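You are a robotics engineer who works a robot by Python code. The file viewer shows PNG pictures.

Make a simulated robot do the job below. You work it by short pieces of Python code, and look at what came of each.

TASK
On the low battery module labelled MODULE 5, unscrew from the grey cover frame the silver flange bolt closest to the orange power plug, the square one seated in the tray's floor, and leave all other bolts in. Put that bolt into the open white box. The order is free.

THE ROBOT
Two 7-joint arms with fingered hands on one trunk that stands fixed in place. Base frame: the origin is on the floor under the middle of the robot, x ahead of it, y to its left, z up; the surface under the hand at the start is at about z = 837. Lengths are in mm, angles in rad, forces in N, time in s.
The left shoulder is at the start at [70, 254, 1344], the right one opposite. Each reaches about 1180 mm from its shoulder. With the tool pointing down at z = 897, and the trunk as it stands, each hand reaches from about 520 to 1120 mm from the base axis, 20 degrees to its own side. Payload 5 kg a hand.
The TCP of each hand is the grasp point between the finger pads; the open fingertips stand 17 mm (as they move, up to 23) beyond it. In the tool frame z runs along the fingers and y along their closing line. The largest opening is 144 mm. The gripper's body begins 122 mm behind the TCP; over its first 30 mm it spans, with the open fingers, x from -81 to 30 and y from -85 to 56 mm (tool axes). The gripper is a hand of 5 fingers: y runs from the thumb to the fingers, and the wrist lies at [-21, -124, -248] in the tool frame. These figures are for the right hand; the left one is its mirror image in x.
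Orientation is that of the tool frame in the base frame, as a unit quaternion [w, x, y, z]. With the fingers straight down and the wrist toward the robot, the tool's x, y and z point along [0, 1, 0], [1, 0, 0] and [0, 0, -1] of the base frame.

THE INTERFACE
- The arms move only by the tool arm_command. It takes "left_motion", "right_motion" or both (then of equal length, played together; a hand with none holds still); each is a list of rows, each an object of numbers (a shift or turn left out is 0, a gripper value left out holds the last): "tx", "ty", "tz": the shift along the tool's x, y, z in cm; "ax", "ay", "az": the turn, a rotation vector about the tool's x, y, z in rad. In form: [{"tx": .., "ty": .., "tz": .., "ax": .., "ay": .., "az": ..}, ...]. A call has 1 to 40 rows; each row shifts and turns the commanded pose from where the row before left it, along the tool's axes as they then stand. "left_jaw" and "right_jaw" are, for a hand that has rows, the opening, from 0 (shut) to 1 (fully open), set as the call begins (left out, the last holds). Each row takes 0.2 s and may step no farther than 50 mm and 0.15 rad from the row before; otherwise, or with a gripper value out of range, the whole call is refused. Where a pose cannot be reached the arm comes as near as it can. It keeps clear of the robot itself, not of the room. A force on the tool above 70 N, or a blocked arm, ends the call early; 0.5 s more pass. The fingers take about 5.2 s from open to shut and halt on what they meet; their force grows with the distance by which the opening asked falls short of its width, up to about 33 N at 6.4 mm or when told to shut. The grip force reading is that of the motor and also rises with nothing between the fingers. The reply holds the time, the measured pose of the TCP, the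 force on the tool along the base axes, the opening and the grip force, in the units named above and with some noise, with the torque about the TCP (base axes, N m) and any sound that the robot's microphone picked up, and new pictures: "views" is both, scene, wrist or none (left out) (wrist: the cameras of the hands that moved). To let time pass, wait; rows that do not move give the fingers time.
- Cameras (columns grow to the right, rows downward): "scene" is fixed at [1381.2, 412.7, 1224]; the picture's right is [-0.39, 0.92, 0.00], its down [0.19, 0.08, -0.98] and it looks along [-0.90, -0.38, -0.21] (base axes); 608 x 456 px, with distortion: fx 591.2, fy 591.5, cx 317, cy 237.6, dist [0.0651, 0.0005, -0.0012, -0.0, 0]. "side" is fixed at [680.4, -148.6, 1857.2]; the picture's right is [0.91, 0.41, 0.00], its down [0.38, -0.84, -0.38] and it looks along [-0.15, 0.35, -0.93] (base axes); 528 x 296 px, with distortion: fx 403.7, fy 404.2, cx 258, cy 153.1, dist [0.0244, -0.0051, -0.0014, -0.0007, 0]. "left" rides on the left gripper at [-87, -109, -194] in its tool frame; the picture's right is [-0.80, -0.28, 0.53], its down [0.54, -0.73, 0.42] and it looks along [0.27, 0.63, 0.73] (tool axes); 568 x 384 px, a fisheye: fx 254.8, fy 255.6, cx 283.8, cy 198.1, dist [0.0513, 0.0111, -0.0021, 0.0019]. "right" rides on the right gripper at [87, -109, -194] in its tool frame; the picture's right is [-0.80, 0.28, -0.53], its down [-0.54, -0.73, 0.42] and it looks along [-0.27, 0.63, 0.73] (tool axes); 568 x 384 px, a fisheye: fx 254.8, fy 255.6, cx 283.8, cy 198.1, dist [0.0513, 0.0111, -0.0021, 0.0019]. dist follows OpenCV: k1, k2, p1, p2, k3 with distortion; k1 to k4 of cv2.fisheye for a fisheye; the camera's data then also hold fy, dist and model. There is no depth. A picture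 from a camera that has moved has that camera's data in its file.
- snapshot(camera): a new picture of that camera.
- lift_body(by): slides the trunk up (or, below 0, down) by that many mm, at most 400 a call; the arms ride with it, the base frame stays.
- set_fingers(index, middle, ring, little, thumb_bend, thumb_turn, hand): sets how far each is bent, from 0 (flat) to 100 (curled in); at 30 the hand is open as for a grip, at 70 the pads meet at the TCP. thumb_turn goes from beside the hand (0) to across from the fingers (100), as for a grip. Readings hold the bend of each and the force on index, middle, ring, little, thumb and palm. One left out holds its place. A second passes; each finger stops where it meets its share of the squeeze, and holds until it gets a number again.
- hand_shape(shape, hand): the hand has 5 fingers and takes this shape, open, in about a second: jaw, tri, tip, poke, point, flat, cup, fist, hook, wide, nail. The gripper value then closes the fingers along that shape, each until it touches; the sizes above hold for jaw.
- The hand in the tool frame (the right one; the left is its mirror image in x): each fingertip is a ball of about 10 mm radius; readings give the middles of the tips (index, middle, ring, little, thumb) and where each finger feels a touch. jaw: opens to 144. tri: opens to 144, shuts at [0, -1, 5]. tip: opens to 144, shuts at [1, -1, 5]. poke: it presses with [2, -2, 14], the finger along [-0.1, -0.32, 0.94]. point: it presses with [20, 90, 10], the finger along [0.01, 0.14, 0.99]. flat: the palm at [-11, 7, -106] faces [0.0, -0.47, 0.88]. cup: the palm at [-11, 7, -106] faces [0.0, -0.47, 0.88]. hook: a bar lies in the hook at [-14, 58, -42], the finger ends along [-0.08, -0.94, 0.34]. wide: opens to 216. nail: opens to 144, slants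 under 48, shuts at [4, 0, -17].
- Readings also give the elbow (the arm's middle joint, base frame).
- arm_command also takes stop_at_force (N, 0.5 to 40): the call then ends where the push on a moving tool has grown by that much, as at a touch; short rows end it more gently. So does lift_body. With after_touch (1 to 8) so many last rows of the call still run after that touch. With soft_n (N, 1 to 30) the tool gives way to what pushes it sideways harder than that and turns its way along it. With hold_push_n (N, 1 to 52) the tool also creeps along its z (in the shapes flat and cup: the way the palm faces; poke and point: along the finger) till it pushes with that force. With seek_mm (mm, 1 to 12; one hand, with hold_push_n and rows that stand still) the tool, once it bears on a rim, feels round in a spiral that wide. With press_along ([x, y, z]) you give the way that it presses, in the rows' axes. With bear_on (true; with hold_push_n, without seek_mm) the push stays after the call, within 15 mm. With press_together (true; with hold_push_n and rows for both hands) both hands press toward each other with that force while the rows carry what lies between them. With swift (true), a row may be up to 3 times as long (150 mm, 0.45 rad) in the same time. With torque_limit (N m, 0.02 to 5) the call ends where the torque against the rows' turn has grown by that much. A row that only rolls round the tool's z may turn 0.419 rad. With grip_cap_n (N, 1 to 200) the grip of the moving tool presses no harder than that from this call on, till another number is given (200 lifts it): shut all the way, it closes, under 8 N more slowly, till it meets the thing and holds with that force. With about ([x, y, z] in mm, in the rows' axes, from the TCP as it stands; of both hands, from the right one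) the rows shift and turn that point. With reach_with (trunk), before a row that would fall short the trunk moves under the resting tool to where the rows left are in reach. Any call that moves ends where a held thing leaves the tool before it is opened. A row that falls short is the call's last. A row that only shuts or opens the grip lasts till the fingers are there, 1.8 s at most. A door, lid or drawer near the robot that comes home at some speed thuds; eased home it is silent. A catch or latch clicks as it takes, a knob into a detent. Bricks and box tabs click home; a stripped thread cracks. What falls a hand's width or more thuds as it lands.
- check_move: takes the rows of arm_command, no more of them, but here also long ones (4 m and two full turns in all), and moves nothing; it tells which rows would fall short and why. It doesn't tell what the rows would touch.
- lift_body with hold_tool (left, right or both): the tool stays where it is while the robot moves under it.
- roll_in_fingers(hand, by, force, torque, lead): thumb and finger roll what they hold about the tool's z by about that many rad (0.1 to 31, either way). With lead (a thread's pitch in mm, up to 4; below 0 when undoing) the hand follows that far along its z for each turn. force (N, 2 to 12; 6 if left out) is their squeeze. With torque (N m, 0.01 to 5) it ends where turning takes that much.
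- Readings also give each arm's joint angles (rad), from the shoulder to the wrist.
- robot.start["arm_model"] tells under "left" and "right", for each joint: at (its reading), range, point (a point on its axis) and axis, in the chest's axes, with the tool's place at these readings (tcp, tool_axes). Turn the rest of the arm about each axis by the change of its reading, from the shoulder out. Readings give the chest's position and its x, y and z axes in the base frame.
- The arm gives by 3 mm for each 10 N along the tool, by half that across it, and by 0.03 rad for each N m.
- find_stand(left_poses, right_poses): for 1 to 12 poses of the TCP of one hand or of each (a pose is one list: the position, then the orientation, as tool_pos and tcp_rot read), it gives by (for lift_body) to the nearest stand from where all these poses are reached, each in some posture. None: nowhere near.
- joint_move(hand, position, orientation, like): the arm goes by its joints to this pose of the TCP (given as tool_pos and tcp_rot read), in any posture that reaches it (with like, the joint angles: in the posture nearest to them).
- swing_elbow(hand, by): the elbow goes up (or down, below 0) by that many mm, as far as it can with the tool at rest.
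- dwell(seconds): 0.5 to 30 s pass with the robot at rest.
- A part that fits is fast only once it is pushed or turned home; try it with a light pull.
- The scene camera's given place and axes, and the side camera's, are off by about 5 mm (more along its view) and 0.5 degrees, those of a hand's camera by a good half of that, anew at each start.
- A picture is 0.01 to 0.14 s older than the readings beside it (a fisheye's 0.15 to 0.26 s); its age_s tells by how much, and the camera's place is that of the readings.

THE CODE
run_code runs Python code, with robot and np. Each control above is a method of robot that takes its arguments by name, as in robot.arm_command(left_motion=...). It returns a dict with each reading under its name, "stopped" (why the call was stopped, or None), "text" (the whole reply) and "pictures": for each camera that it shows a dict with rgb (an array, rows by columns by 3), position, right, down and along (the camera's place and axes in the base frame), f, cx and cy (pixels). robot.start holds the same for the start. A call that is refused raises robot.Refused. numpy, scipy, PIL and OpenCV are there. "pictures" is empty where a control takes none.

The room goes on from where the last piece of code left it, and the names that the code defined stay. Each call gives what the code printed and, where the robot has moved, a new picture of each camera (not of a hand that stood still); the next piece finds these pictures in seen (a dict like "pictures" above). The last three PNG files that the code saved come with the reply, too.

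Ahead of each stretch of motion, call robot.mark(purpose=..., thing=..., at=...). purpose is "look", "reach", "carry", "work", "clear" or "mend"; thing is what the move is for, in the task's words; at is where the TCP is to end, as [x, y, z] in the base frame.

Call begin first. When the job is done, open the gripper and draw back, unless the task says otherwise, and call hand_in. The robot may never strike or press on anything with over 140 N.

Request:
begin()

```text
The code runs in /workdir/runs/start0.
time_s: 0.0
left_tool_pos: [731.1, 398.7, 1217.3]
left_tcp_rot: [-0.001, 0.706, 0.708, -0.001]
left_ft_force: [-0.3, 0.6, 0.0]
left_wrist_torque: [0.02, 0.0, -0.02]
left_opening: 143.4
left_finger_force: 0.1
left_shape: jaw
left_bend: [30.0, 30.0, 30.0, 30.0, 30.0, 97.0]
left_finger forces: [0.0, 0.0, 0.0, 0.0, 0.0, 0.0]
left_fingertips: [[-9.0, 80.4, 5.1], [15.9, 82.2, 5.5], [39.6, 83.2, -0.5], [60.9, 79.7, -26.0], [-0.4, -83.2, 3.2]]
left_joint angles: [0.853, 0.733, -0.199, 1.936, 0.806, -1.902, 0.41]
left_elbow: [357.6, 561.1, 1140.5]
right_tool_pos: [777.5, -183.5, 1215.5]
right_tcp_rot: [-0.001, 0.707, 0.707, -0.001]
right_ft_force: [-0.4, 0.1, -0.7]
right_wrist_torque: [0.02, 0.01, 0.02]
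right_opening: 143.8
right_finger_force: 0.0
right_shape: jaw
right_bend: [30.0, 30.0, 30.0, 30.0, 30.0, 97.0]
right_finger forces: [0.0, 0.0, 0.1, 0.0, 0.0, 0.0]
right_fingertips: [[9.0, 81.5, 5.3], [-16.0, 82.7, 5.1], [-39.4, 82.8, 0.0], [-60.6, 80.5, -26.6], [-0.2, -83.2, 3.0]]
right_joint angles: [1.625, 0.794, -1.365, 1.874, -2.032, 1.475, -2.082]
right_elbow: [421.4, -563.8, 1368.4]
trunk travel left (down, up): [-441.0, 499.0]
chest position: [7.4, 0.4, 1343.5]
chest axes: [[1.0, 0.0004, -0.0059], [-0.0004, 1.0, -0.0006], [0.0059, 0.0006, 1.0]]
at 0 s; pictures: scene, right, left, side
```

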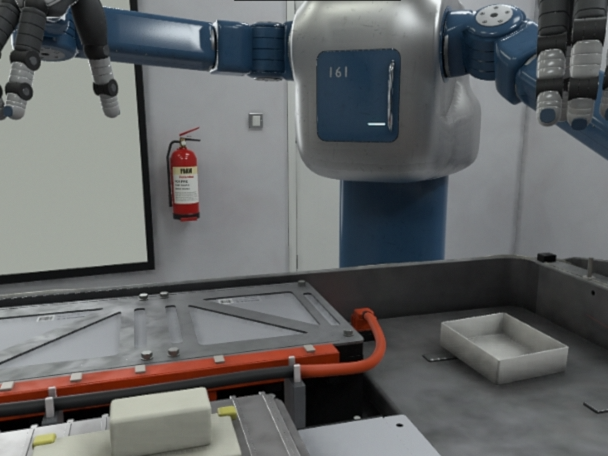

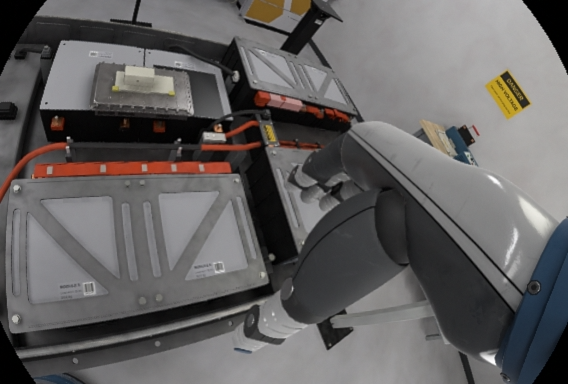

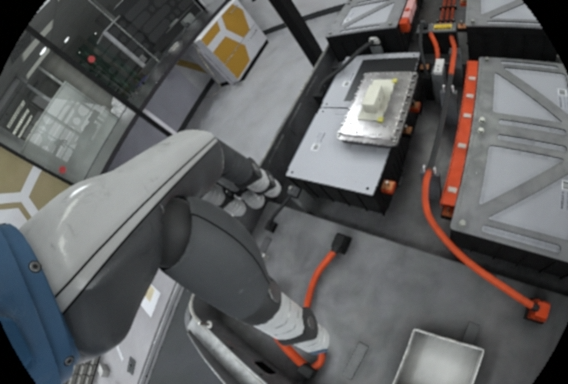

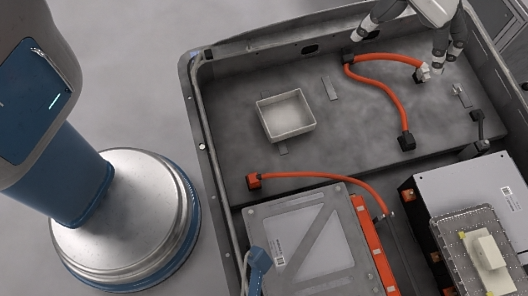

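```python
from PIL import Image
import cv2, os
print(robot.start.keys())
P=robot.start['pictures']
for k,v in P.items():
    print(k,{a:(b if a!='rgb' else b.shape) for a,b in v.items()})
def up(p,name,box=None,s=3):
    im=Image.fromarray(p['rgb'] if isinstance(p,dict) else p)
    if box: im=im.crop(box)
    im=im.resize((int(im.width*s),int(im.height*s)),Image.BICUBIC); im.save(name)
up(P['scene'],'a.png',(0,240,608,456),3)
up(P['side'],'b.png',(200,60,420,296),5)
up(P['right'],'c.png',(0,130,300,360),5)
print(robot.start['arm_model'])
```

```text
dict_keys(['stopped', 'text', 'time_s', 'left_tool_pos', 'left_tcp_rot', 'left_ft_force', 'left_wrist_torque', 'left_opening', 'left_finger_force', 'left_shape', 'left_bend', 'left_finger forces', 'left_fingertips', 'left_joint angles', 'left_elbow', 'right_tool_pos', 'right_tcp_rot', 'right_ft_force', 'right_wrist_torque', 'right_opening', 'right_finger_force', 'right_shape', 'right_bend', 'right_finger forces', 'right_fingertips', 'right_joint angles', 'right_elbow', 'trunk travel left (down, up)', 'chest position', 'chest axes', 'pictures', 'arm_model'])
scene {'position': array([1381.2,  412.7, 1224. ]), 'right': array([-0.3894,  0.9211,  0.    ]), 'down': array([ 0.1937,  0.0819, -0.9776]), 'along': array([-0.9005, -0.3807, -0.2102]), 'f': 591.2, 'cx': 317.0, 'cy': 237.6, 'fy': 591.5, 'dist': array([ 0.0651,  0.0005, -0.0012, -0.    ,  0.    ]), 'model': 'radial', 'age_s': 0.069, 'rgb': (456, 608, 3)}
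right {'position': array([ 669.1,  -96.2, 1408.2]), 'right': array([ 0.2849, -0.7957,  0.5346]), 'down': array([-0.7265, -0.543 , -0.4211]), 'along': array([ 0.6253, -0.2684, -0.7327]), 'f': 254.8, 'cx': 283.8, 'cy': 198.1, 'fy': 255.6, 'dist': array([ 0.0513,  0.0111, -0.0021,  0.0019]), 'model': 'fisheye', 'age_s': 0.179, 'rgb': (384, 568, 3)}
left {'position': array([ 623.7,  312.7, 1409.4]), 'right': array([-0.285 , -0.7967, -0.5329]), 'down': array([-0.7266,  0.5421, -0.4221]), 'along': array([ 0.6253,  0.267 , -0.7333]), 'f': 254.8, 'cx': 283.8, 'cy': 198.1, 'fy': 255.6, 'dist': array([ 0.0513,  0.0111, -0.0021,  0.0019]), 'model': 'fisheye', 'age_s': 0.197, 'rgb': (384, 568, 3)}
side {'position': array([ 680.4, -148.6, 1857.2]), 'right': array([0.9127, 0.4085, 0.    ]), 'down': array([ 0.3782, -0.845 , -0.3782]), 'along': array([-0.1545,  0.3452, -0.9257]), 'f': 403.7, 'cx': 258.0, 'cy': 153.1, 'fy': 404.2, 'dist': array([ 0.0244, -0.0051, -0.0014, -0.0007,  0.    ]), 'model': 'radial', 'age_s': 0.075, 'rgb': (296, 528, 3)}
{'left': {'at': [0.85416, 0.73339, -0.19862, 1.93644, 0.80582, -1.90189, 0.40945], 'range': [[-1.15192, 2.96706], [-0.40143, 2.56563], [-2.56563, 2.56563], [0.03491, 2.51327], [-2.86234, 2.86234], [-2.00713, 2.00713], [-3.00197, 3.00197]], 'point': [[62.0, 170.9, 0.9], [62.0, 253.0, 1.0], [141.1, 347.0, -67.0], [351.5, 561.2, -202.6], [447.0, 529.3, -101.5], [590.8, 418.6, 129.5], [624.3, 418.7, 85.9]], 'axis': [[0.0, -1.0, -0.0006], [0.6524, -0.0004, 0.7579], [-0.5631, -0.6696, 0.4843], [0.3686, -0.728, -0.578], [-0.4895, 0.3766, -0.7865], [-0.3148, -0.9174, -0.2434], [-0.6099, -0.0009, 0.7925]], 'slides': [False, False, False, False, False, False, False], 'tcp': [717.6, 397.6, -117.5], 'tool_axes': [[-0.0007, 1.0, 0.0006], [0.9999, 0.0007, 0.0102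], [0.0102, 0.0006, -0.9999]]}, 'right': {'at': [1.62577, 0.79395, -1.36537, 1.87431, -2.03069, 1.4755, -2.08235], 'range': [[-1.15192, 2.96706], [-0.40143, 2.56563], [-2.56563, 2.56563], [0.03491, 2.51327], [-2.86234, 2.86234], [-2.00713, 2.00713], [-3.00197, 3.00197]], 'point': [[62.0, -172.4, 0.7], [62.0, -254.5, 0.7], [160.3, -354.6, 6.6], [413.6, -564.1, 29.1], [505.6, -460.8, 63.9], [636.1, -205.9, 129.2], [669.6, -205.8, 85.7]], 'axis': [[0.0, -1.0, -0.0006], [0.0608, 0.0006, -0.9981], [0.6997, -0.7131, 0.0422], [-0.2047, -0.1435, 0.9683], [0.4441, 0.8679, 0.2225], [-0.6908, 0.4898, -0.5319], [0.6103, 0.0004, -0.7922]], 'slides': [False, False, False, False, False, False, False], 'tcp': [763.0, -184.5, -117.7], 'tool_axes': [[0.0, 1.0, 0.0004], [0.9999, 0.0, 0.0106], [0.0106, 0.0004, -0.9999]]}}
at 0 s; pictures: a.png, b.png, c.png
```

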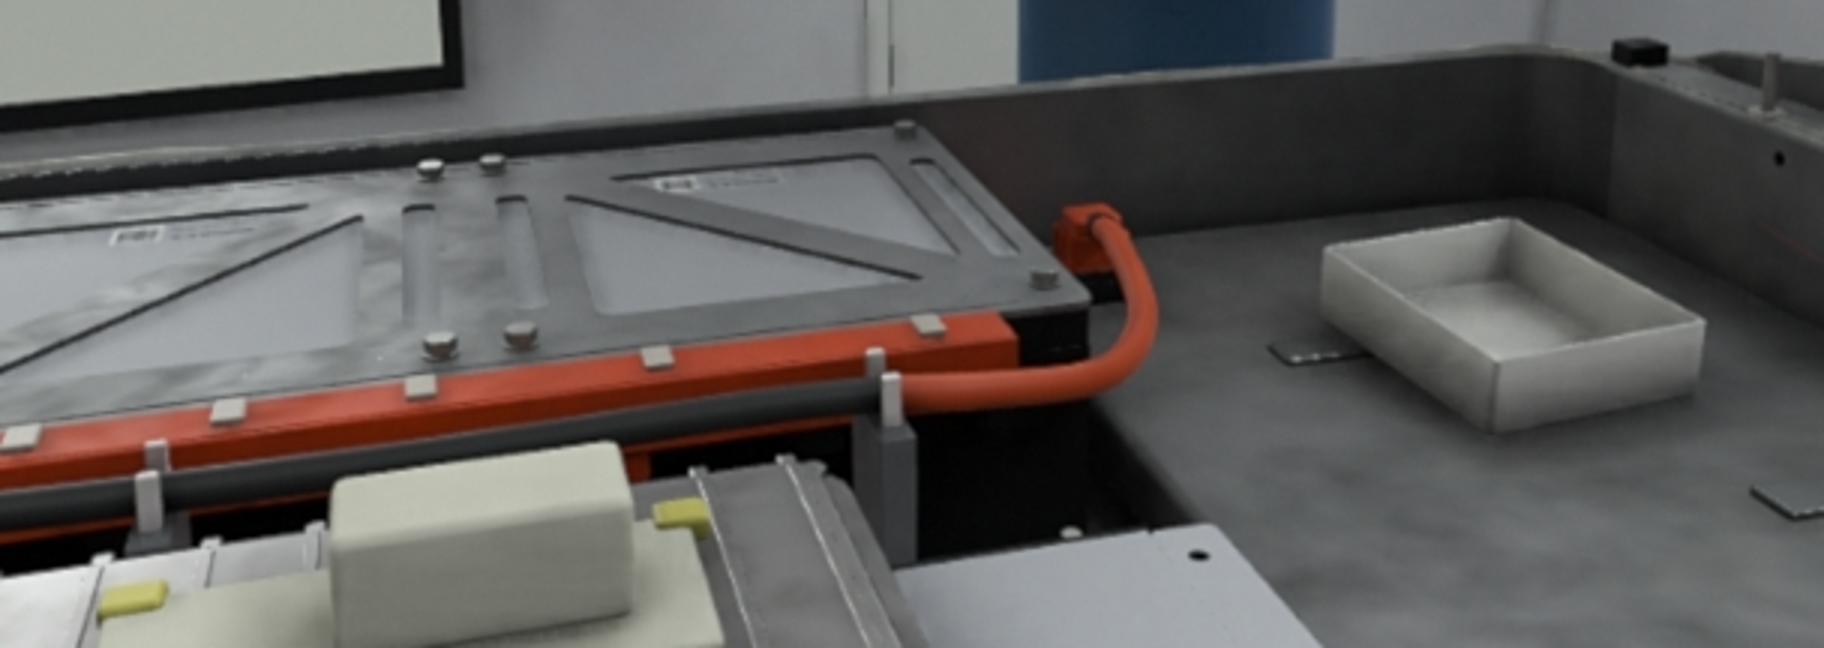

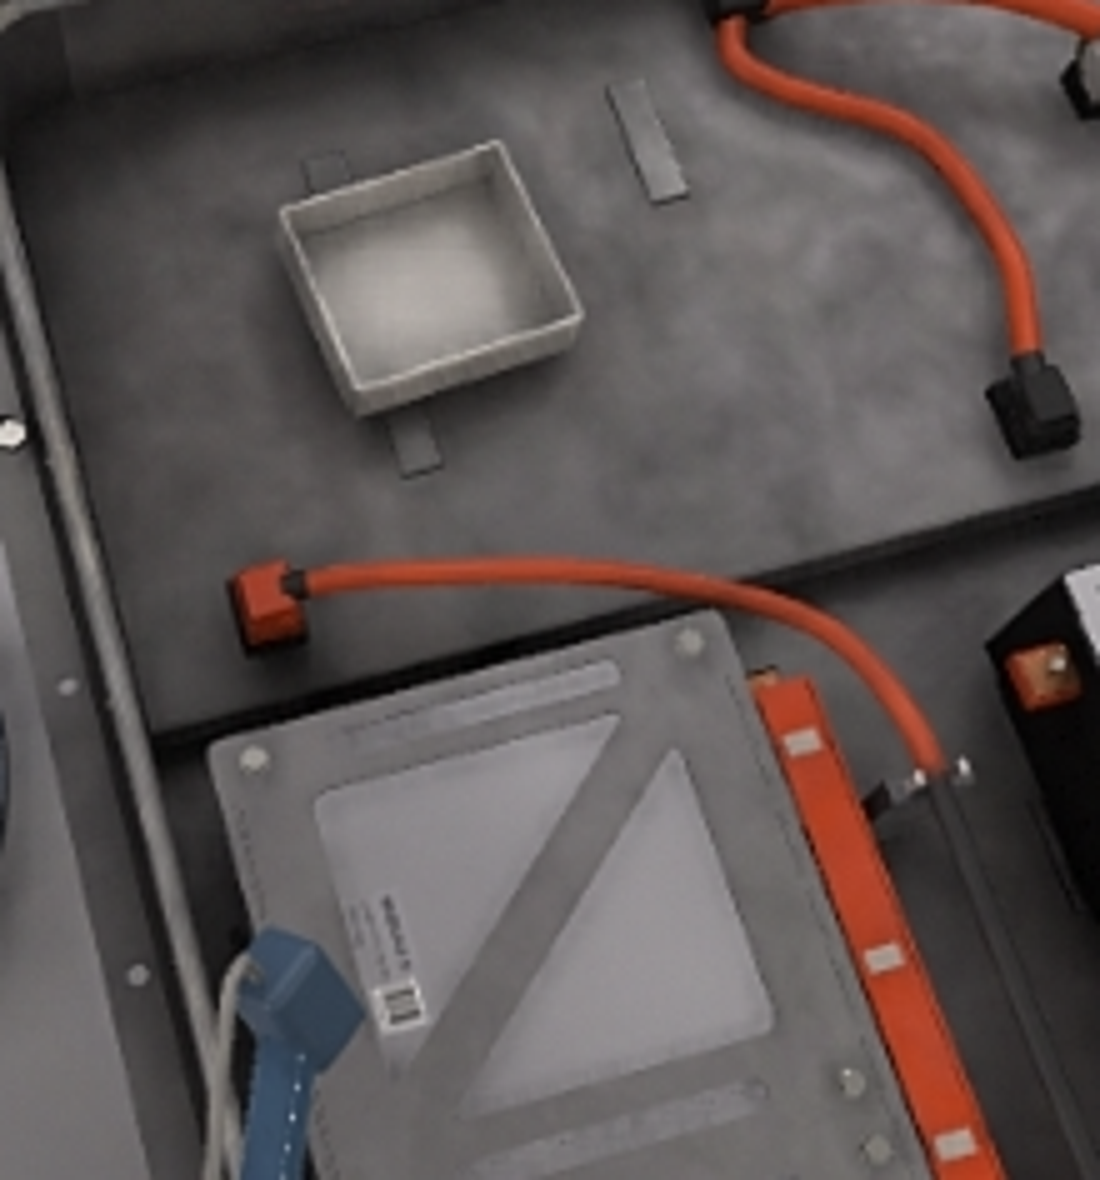

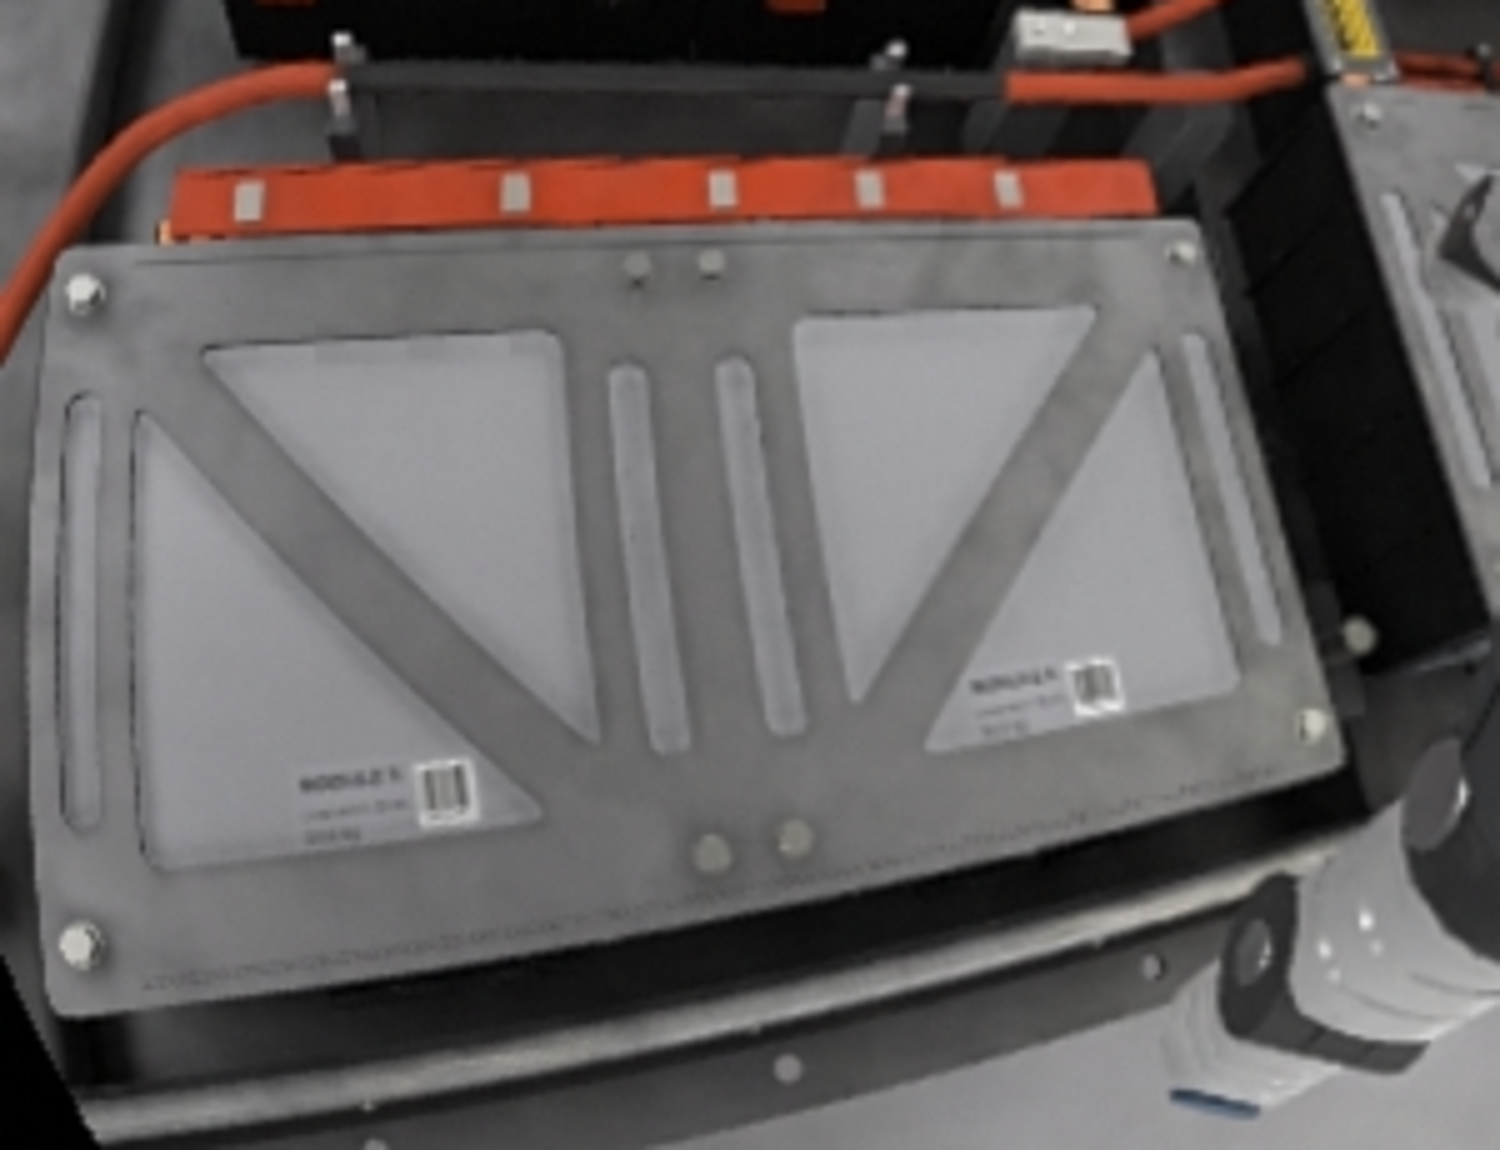

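```python
def ray(p,u,v):
    K=np.array([[p['f'],0,p['cx']],[0,p['fy'],p['cy']],[0,0,1]],float)
    pt=np.array([[[u,v]]],float)
    if p['model']=='fisheye':
        xd=(u-p['cx'])/p['f']; yd=(v-p['cy'])/p['fy']; td=np.hypot(xd,yd); k=p['dist']; t=td
        for _ in range(30):
            t-= (t*(1+k[0]*t**2+k[1]*t**4+k[2]*t**6+k[3]*t**8)-td)/(1+3*k[0]*t**2+5*k[1]*t**4+7*k[2]*t**6+9*k[3]*t**8)
        c=np.array([np.sin(t)*xd/td,np.sin(t)*yd/td,np.cos(t)])
    else:
        n=cv2.undistortPoints(pt,K,np.array(p['dist'],float))[0,0]; c=np.array([n[0],n[1],1])
    d=c[0]*p['right']+c[1]*p['down']+c[2]*p['along']
    return np.array(p['position'],float),d/np.linalg.norm(d)
def proj(p,X):
    X=np.atleast_2d(np.array(X,float))-p['position']
    c=np.stack([X@p['right'],X@p['down'],X@p['along']],1)
    if p['model']=='fisheye':
        r=np.hypot(c[:,0],c[:,1]); t=np.arctan2(r,c[:,2]); k=p['dist']
        td=t*(1+k[0]*t**2+k[1]*t**4+k[2]*t**6+k[3]*t**8)
        return np.stack([p['cx']+p['f']*td*c[:,0]/r,p['cy']+p['fy']*td*c[:,1]/r],1)
    x=c[:,0]/c[:,2];y=c[:,1]/c[:,2];k1,k2,p1,p2,k3=p['dist'];r2=x*x+y*y
    s=1+k1*r2+k2*r2**2+k3*r2**3
    return np.stack([p['cx']+p['f']*(x*s+2*p1*x*y+p2*(r2+2*x*x)),p['cy']+p['fy']*(y*s+p1*(r2+2*y*y)+2*p2*x*y)],1)
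def tri(rs):
    A=np.zeros((3,3));b=np.zeros(3)
    for o,d in rs:
        M=np.eye(3)-np.outer(d,d);A+=M;b+=M@o
    X=np.linalg.solve(A,b)
    return X,[round(float(np.linalg.norm(np.cross(X-o,d))),1) for o,d in rs]
def onz(r,z):
    o,d=r; return o+d*(z-o[2])/d[2]
def avg(cam,n=8):
    ps=[robot.snapshot(camera=cam)['pictures'][cam] for _ in range(n)]
    p=dict(ps[-1]); p['rgb']=np.mean([q['rgb'].astype(float) for q in ps],0).round().astype(np.uint8)
    for k in ('position','right','down','along'): p[k]=np.mean([q[k] for q in ps],0)
    return p
A0={c:avg(c,6) for c in ('scene','side','left','right')}
up(A0['right'],'a.png',(40,250,240,310),8)
up(A0['left'],'b.png',(380,40,568,384),4)
up(A0['side'],'c.png',(235,165,355,275),9)
```

```text
at 0 s; pictures: a.png, b.png, c.png
```

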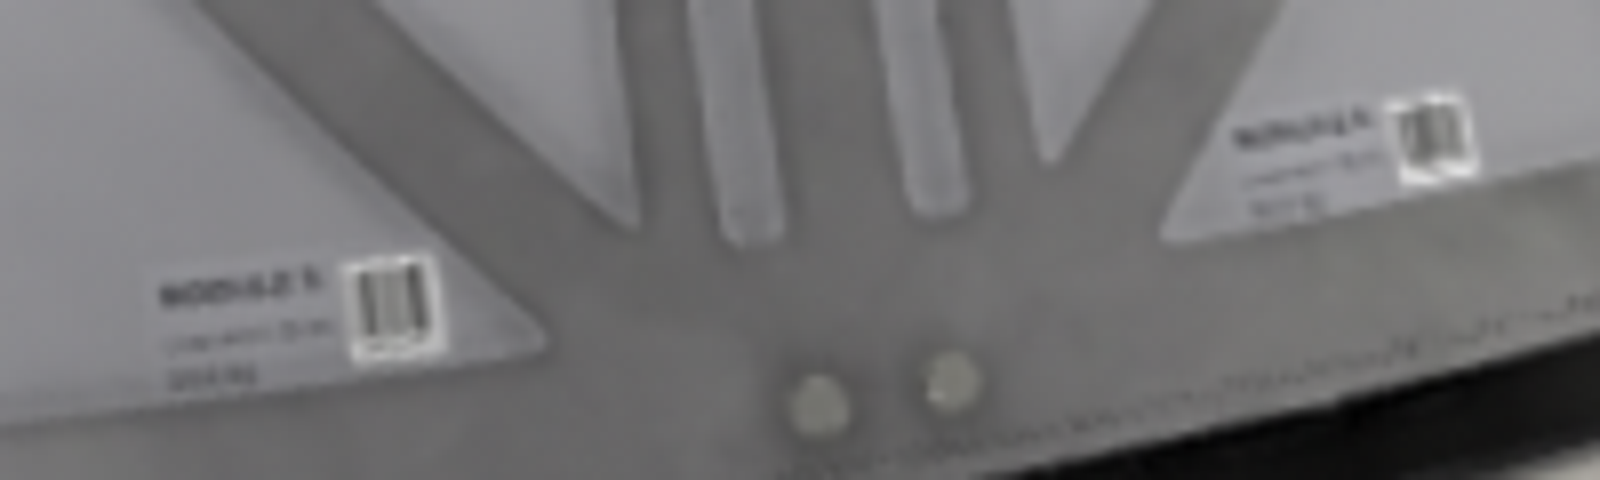

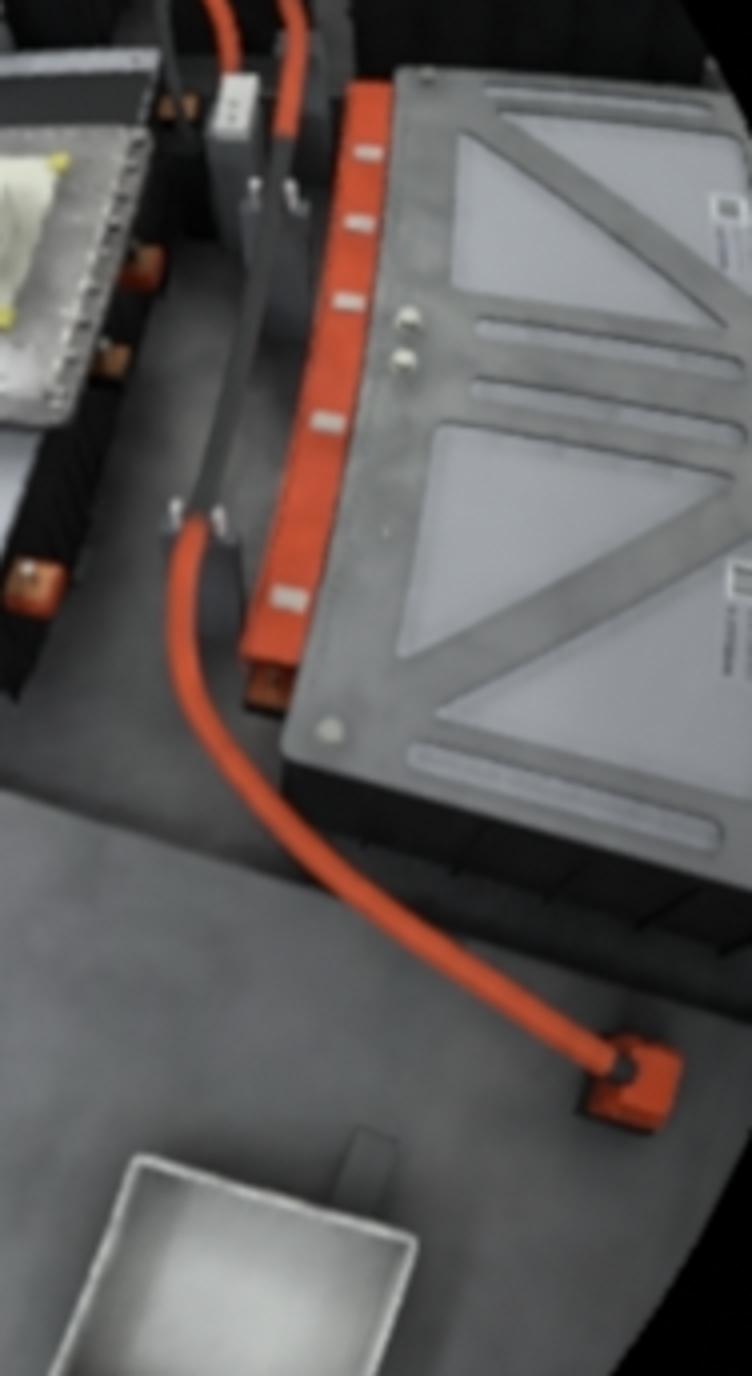

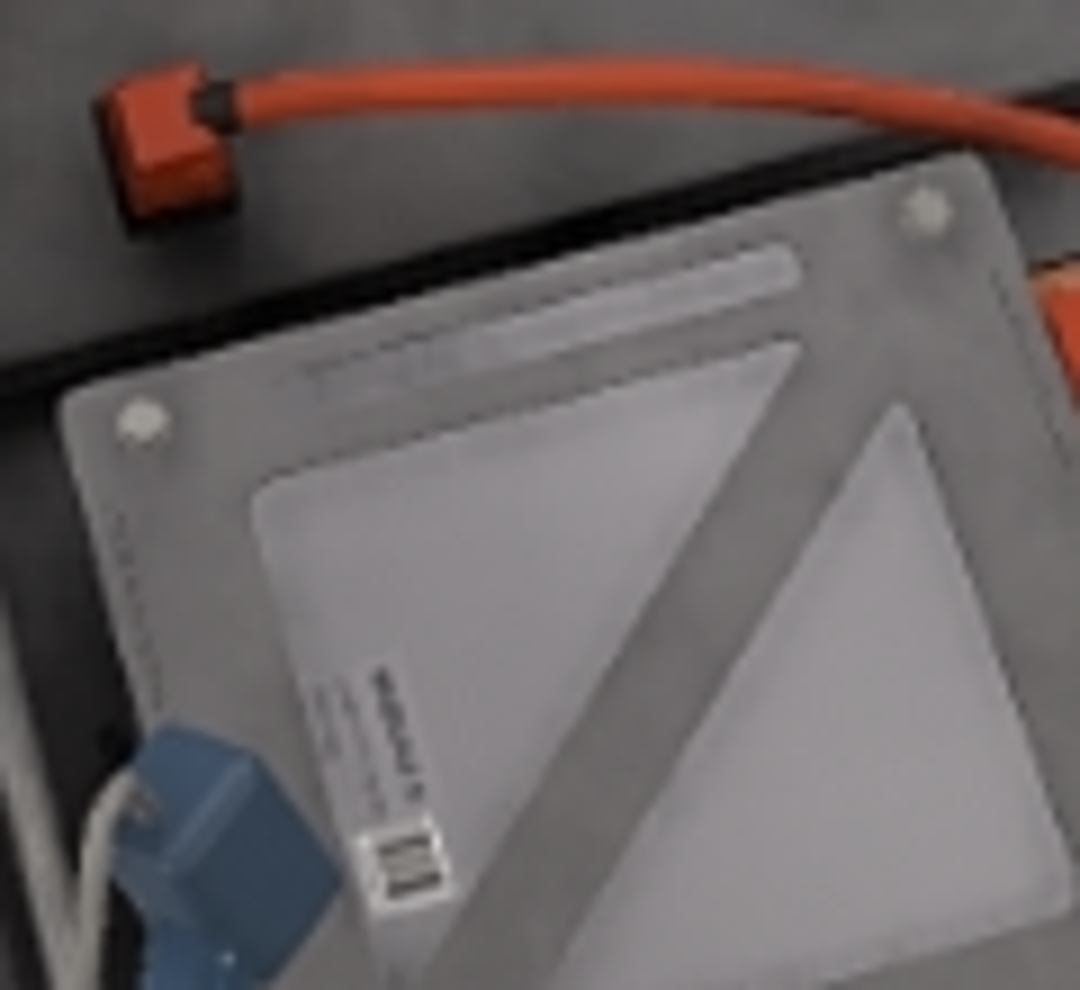

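```python
obs={
'A':{'side':(250.4,211.1),'scene':(301.2,281.5),'right':(15.1,318.3)},
'B':{'side':(337.6,187.7),'scene':(347.5,330.8),'right':(16.3,187.7),'left':(462,221.5)},
'C':{'side':(200+852/5-.5,60+1080/5-.5),'scene':(520/3-.5,240+329/3-.5),'right':(637/5-.5,130+265/5-.5),'left':(380+403/4-.5,40+357/4-.5)},
'C2':{'side':(200+877/5-.5,60+1148/5-.5),'scene':(440/3-.5,240+338/3-.5),'right':(711/5-.5,130+262/5-.5),'left':(380+408/4-.5,40+316/4-.5)},
'D':{'scene':(491/3-.5,240+159/3-.5),'right':(712/5-.5,130+852/5-.5)},
'D2':{'scene':(430/3-.5,240+164/3-.5),'right':(794/5-.5,130+838/5-.5)},
'plug':{'side':(235+158/9-.5,165+113/9-.5),'scene':(1090/3-.5,240+207/3-.5),'left':(380+652/4-.5,40+1082/4-.5)},
'box_nr':{'side':(200+357/5-.5,60+390/5-.5),'scene':(1325/3-.5,240+247/3-.5),'left':(380+415/4-.5,40+1241/4-.5)},
'box_fr':{'side':(200+582/5-.5,60+316/5-.5),'scene':(1497/3-.5,240+361/3-.5),'left':(380+138/4-.5,40+1158/4-.5)},
'box_fl':{'side':(200+497/5-.5,60+143/5-.5),'scene':(1704/3-.5,240+321/3-.5)},
'box_nl':{'side':(200+281/5-.5,60+212/5-.5),'scene':(1512/3-.5,240+218/3-.5)},
'box_fr_bot':{'side':(200+574/5-.5,60+345/5-.5),'scene':(1495/3-.5,240+433/3-.5)},
}
T={}
for k,o in obs.items():
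    X,e=tri([ray(A0[c],*uv) for c,uv in o.items()]);T[k]=X;print(k,X.round(1),e)
up(A0['scene'],'a.png',(270,265,390,350),12)
up(A0['right'],'b.png',(0,295,50,345),16)
up(A0['scene'],'c.png',(125,335,195,375),16)
```

```text
A [576.8  49.7 966.1] [3.5, 3.6, 4.9]
B [738.2 186.7 960.8] [5.7, 5.2, 3.4, 6.7]
C [868.4  30.7 960.4] [6.4, 8.8, 5.6, 6.7]
C2 [886.6   9.2 960.1] [6.7, 9.1, 5.9, 6.8]
D [ 710.9 -103.7  967.4] [6.4, 6.4]
D2 [ 728.3 -124.9  967. ] [6.7, 6.7]
plug [539.6 141.  917. ] [4.6, 7.0, 9.8]
box_nr [538.2 260.6 913.4] [5.0, 4.4, 8.2]
box_fr [627.7 350.9 906.7] [4.8, 2.7, 6.7]
box_fl [545.  427.  907.3] [1.8, 1.8]
box_nl [457.2 335.6 915.2] [1.4, 1.4]
box_fr_bot [625.1 347.8 872.8] [1.7, 1.7]
at 0 s; pictures: a.png, b.png, c.png
```

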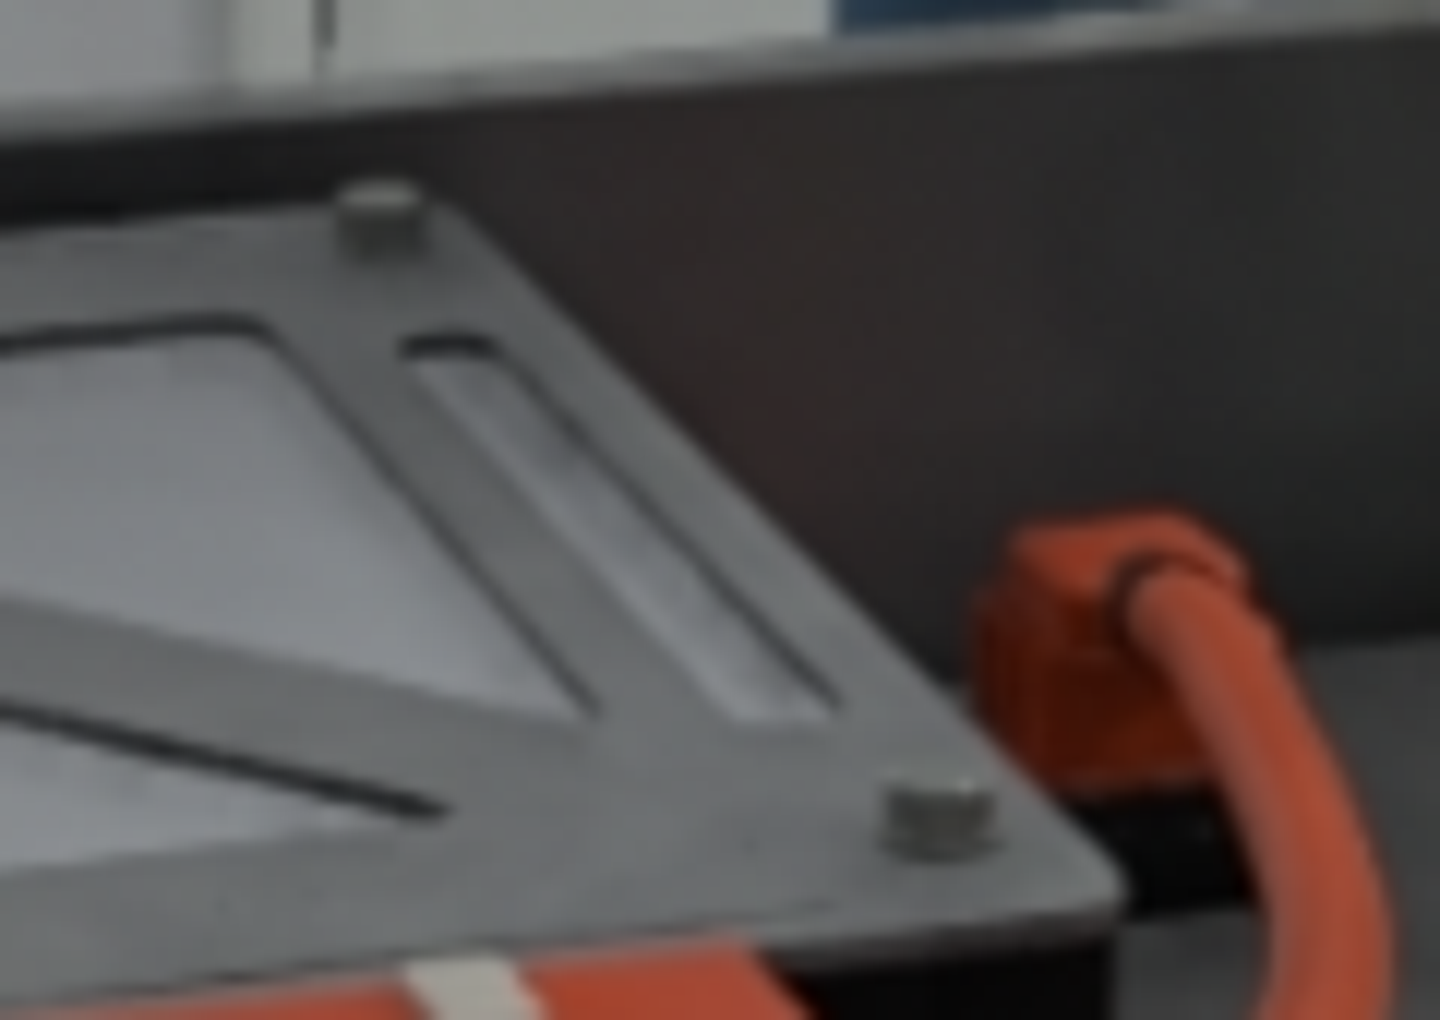

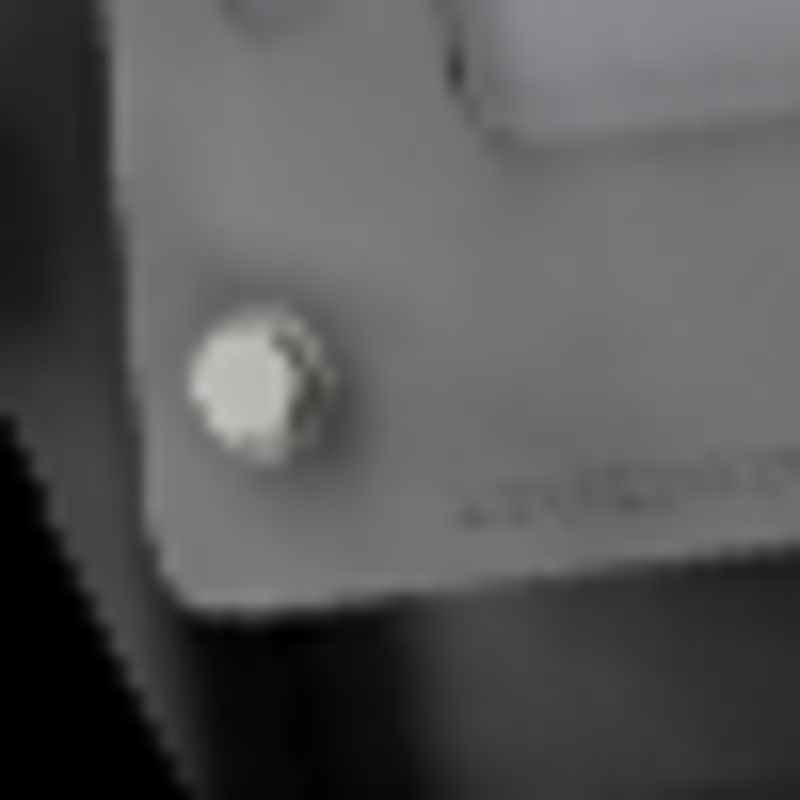

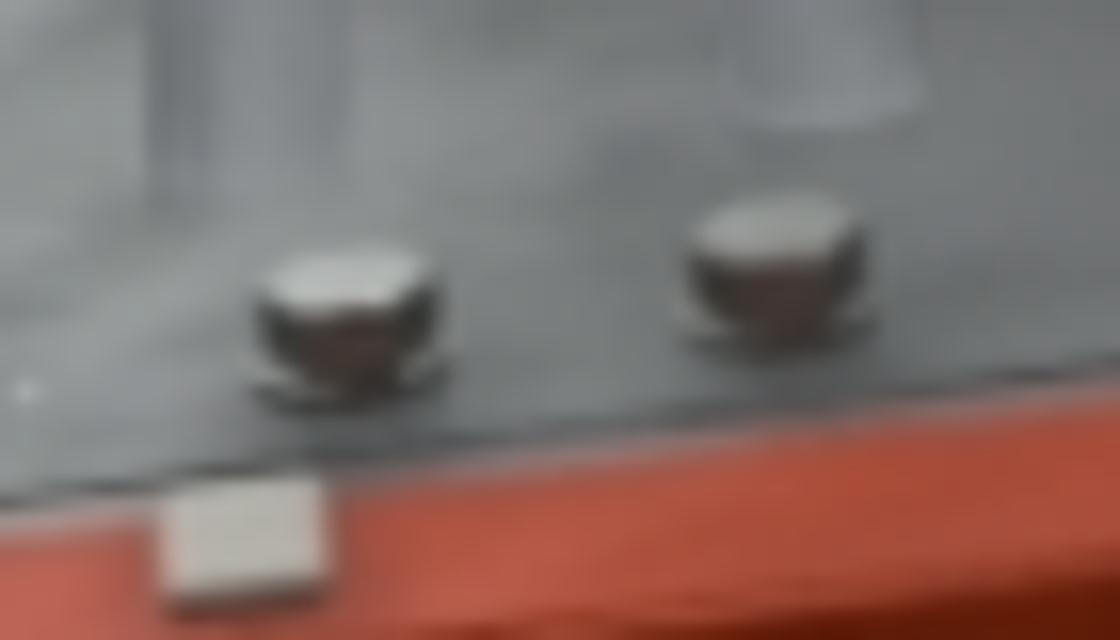

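```python
from scipy.spatial.transform import Rotation as Rot
from scipy.optimize import least_squares
def adj(p,d):
    q=dict(p); M=np.stack([p['right'],p['down'],p['along']],1)
    q['position']=p['position']+M@d[:3]
    M2=M@Rot.from_rotvec(d[3:6]).as_matrix()
    q['right'],q['down'],q['along']=M2.T
    return q
obs['E']={'right':(1183/5-.5,130+250/5-.5),'left':(380+427/4-.5,40+73/4-.5)}
obs['k1']={'side':(200+801/5-.5,60+741/5-.5),'scene':(928/3-.5,240+323/3-.5),'right':(249/5-.5,130+201/5-.5),'left':(380+289/4-.5,40+598/4-.5)}
obs['k2']={'side':(200+883/5-.5,60+958/5-.5),'scene':(657/3-.5,240+355/3-.5),'right':(515/5-.5,130+193/5-.5),'left':(380+327/4-.5,40+421/4-.5)}
obs['k3']={'side':(200+954/5-.5,60+1144/5-.5),'scene':(421/3-.5,240+385/3-.5),'right':(722/5-.5,130+190/5-.5),'left':(380+349/4-.5,40+301/4-.5)}
obs['k4']={'scene':(228/3-.5,240+409/3-.5),'right':(870/5-.5,130+189/5-.5),'left':(380+360/4-.5,40+221/4-.5)}
obs['k5']={'scene':(21/3-.5,240+436/3-.5),'right':(1008/5-.5,130+189/5-.5),'left':(380+368/4-.5,40+152/4-.5)}
obs['A']['scene']=(270+381/12-.5,265+194/12-.5); obs['A']['right']=(243/16-.5,295+384/16-.5)
obs['B']['scene']=(270+938/12-.5,265+778/12-.5)
obs['C']['scene']=(125+776/16-.5,335+226/16-.5);obs['C2']['scene']=(125+346/16-.5,335+279/16-.5)
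views={c:(A0[c],c) for c in A0}
groups=[['A','B','C','C2','D','D2','E'],['k1','k2','k3','k4','k5'],['box_nr','box_fr','box_fl','box_nl']]
def BA(obs,views,skip=('plug',),extra=None):
    cams=['scene','side','left','right']; ks=[k for k in obs if k not in skip]
    X0=np.array([tri([ray(views[c][0],*uv) for c,uv in obs[k].items()])[0] for k in ks])
    def res(x):
        D=dict(zip(cams,x[:24].reshape(4,6)));X=dict(zip(ks,x[24:].reshape(-1,3)));r=[]
        V={n:adj(p,D[c]) for n,(p,c) in views.items()}
        for c in cams:
            s=1 if c in('scene','side') else .55
            r+=list(D[c][:3]/(np.array([3.5,3.5,6])*s))+list(D[c][3:]/(0.006*s))
        for k in ks:
            for n,uv in obs[k].items(): r+=list((proj(V[n],X[k])[0]-uv)/0.4)
        for g in groups:
            z=np.array([X[k][2] for k in g if k in X]); r+=list((z-z.mean())/0.3)
        if extra: r+=list(extra(D,X,V))
        return np.array(r)
    s=least_squares(res,np.r_[np.zeros(24),X0.ravel()],loss='soft_l1',x_scale='jac')
    C=np.linalg.inv(s.jac.T@s.jac); sd=np.sqrt(np.diag(C))
    D=dict(zip(cams,s.x[:24].reshape(4,6)));X=dict(zip(ks,s.x[24:].reshape(-1,3)))
    print('cost',s.cost,len(s.fun))
    for c in cams: print(c,D[c][:3].round(1),np.degrees(D[c][3:]).round(2))
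    for k,e in zip(ks,sd[24:].reshape(-1,3)): print(k,X[k].round(1),e.round(1))
    return D,X
D,X=BA(obs,views)
def rect(p,c,z,half=20,s=20):
    n=int(2*half*s); g=(np.arange(n)+.5)/s-half
    yy,xx=np.meshgrid(-g,-g)   # up = +x, left = +y
    uv=proj(p,np.stack([c[0]+xx.ravel(),c[1]+yy.ravel(),np.full(n*n,z)],1)).astype(np.float32)
    return cv2.remap(p['rgb'],uv[:,0].reshape(n,n),uv[:,1].reshape(n,n),cv2.INTER_CUBIC)
Image.fromarray(np.hstack([rect(adj(A0[c],D[c]),X['A'],X['A'][2],15,20) for c in('right','side')])).save('a.png')
Image.fromarray(rect(adj(A0['side'],D['side']),[600,180],X['A'][2]-7,300,1.7)).save('b.png')
def Rq(q): return Rot.from_quat([q[1],q[2],q[3],q[0]])
def Ryaw(deg): return Rot.from_euler('z',deg,degrees=True)*Rot.from_matrix(np.array([[0,1,0],[1,0,0],[0,0,-1.]]))
def rows_from(p0,R0,poses):
    rows=[];p=np.array(p0,float);R=R0
    for q,S in poses:
        t=R.inv().apply(np.array(q)-p)/10;a=(R.inv()*S).as_rotvec()
        rows.append(dict(zip(('tx','ty','tz','ax','ay','az'),map(float,np.r_[t,a]))));p=np.array(q,float);R=S
    return rows
st=robot.start
for yaw in (0,-20,-35,-50):
    r=robot.check_move(left_motion=rows_from(st['left_tool_pos'],Rq(st['left_tcp_rot']),[(X['A']+[0,0,60],Ryaw(yaw)),(X['A']+[0,0,5],Ryaw(yaw)),(X['A']+[0,0,70],Ryaw(yaw)),([542,343,1000],Ryaw(yaw)),([542,343,910],Ryaw(yaw))]))
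    print(yaw,r['text'][:400])
```

```text
cost 26.65019796712251 142
scene [3.6 2.4 8.7] [-0.43  0.35 -0.15]
side [ 1.8 -1.1 -0.5] [ 0.16  0.33 -0.32]
left [-0.2 -0.2 -2.5] [ 0.01 -0.01 -0.2 ]
right [0.9 0.1 2.6] [-0.28  0.06  0.24]
A [577.9  56.7 958.2] [2.5 1.9 3.9]
B [740.8 190.5 958.2] [2.5 1.9 3.8]
C [870.3  34.1 958.4] [2.8 1.9 3.8]
C2 [888.4  12.6 958.3] [2.9 2.  3.8]
D [ 708.6 -100.1  958.2] [2.6 2.3 3.9]
D2 [ 725.8 -121.6  958.2] [2.6 2.4 3.9]
box_nr [539.3 265.6 905.9] [2.8 2.2 4.5]
box_fr [630.2 355.5 905.5] [2.6 2.4 4.5]
box_fl [550.8 434.9 905.6] [3.3 2.8 4.5]
box_nl [459.4 345.2 905.9] [3.5 2.6 4.5]
box_fr_bot [630.4 356.6 870.7] [2.9 2.4 4.4]
E [1017.6 -143.2  958.3] [3.7 2.7 3.9]
k1 [803.1 167.1 955.9] [2.6 1.8 3.8]
k2 [867.2  89.8 956. ] [2.8 1.9 3.8]
k3 [918.1  28.1 955.9] [3.  2.  3.8]
k4 [956.6 -18.4 955.9] [3.2 2.1 3.8]
k5 [994.9 -64.6 955.8] [3.3 2.3 3.8]
0 every row is in reach
left fingertips at the last pose, as now bent (base frame): [[623.0, 334.0, 905.0], [624.0, 359.0, 904.0], [625.0, 382.0, 910.0], [622.0, 404.0, 936.0], [459.0, 343.0, 907.0]]
-20 every row is in reach
left fingertips at the last pose, as now bent (base frame): [[615.0, 307.0, 905.0], [625.0, 330.0, 904.0], [634.0, 351.0, 910.0], [638.0, 373.0, 936.0], [464.0, 372.0, 907.0]]
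-35 every row is in reach
left fingertips at the last pose, as now bent (base frame): [[603.0, 289.0, 905.0], [618.0, 309.0, 904.0], [632.0, 327.0, 910.0], [643.0, 347.0, 936.0], [474.0, 391.0, 907.0]]
-50 every row is in reach
left fingertips at the last pose, as now bent (base frame): [[587.0, 275.0, 905.0], [607.0, 290.0, 904.0], [625.0, 304.0, 910.0], [640.0, 321.0, 936.0], [489.0, 407.0, 907.0]]
at 0 s; pictures: scene, side, a.png, b.png
```

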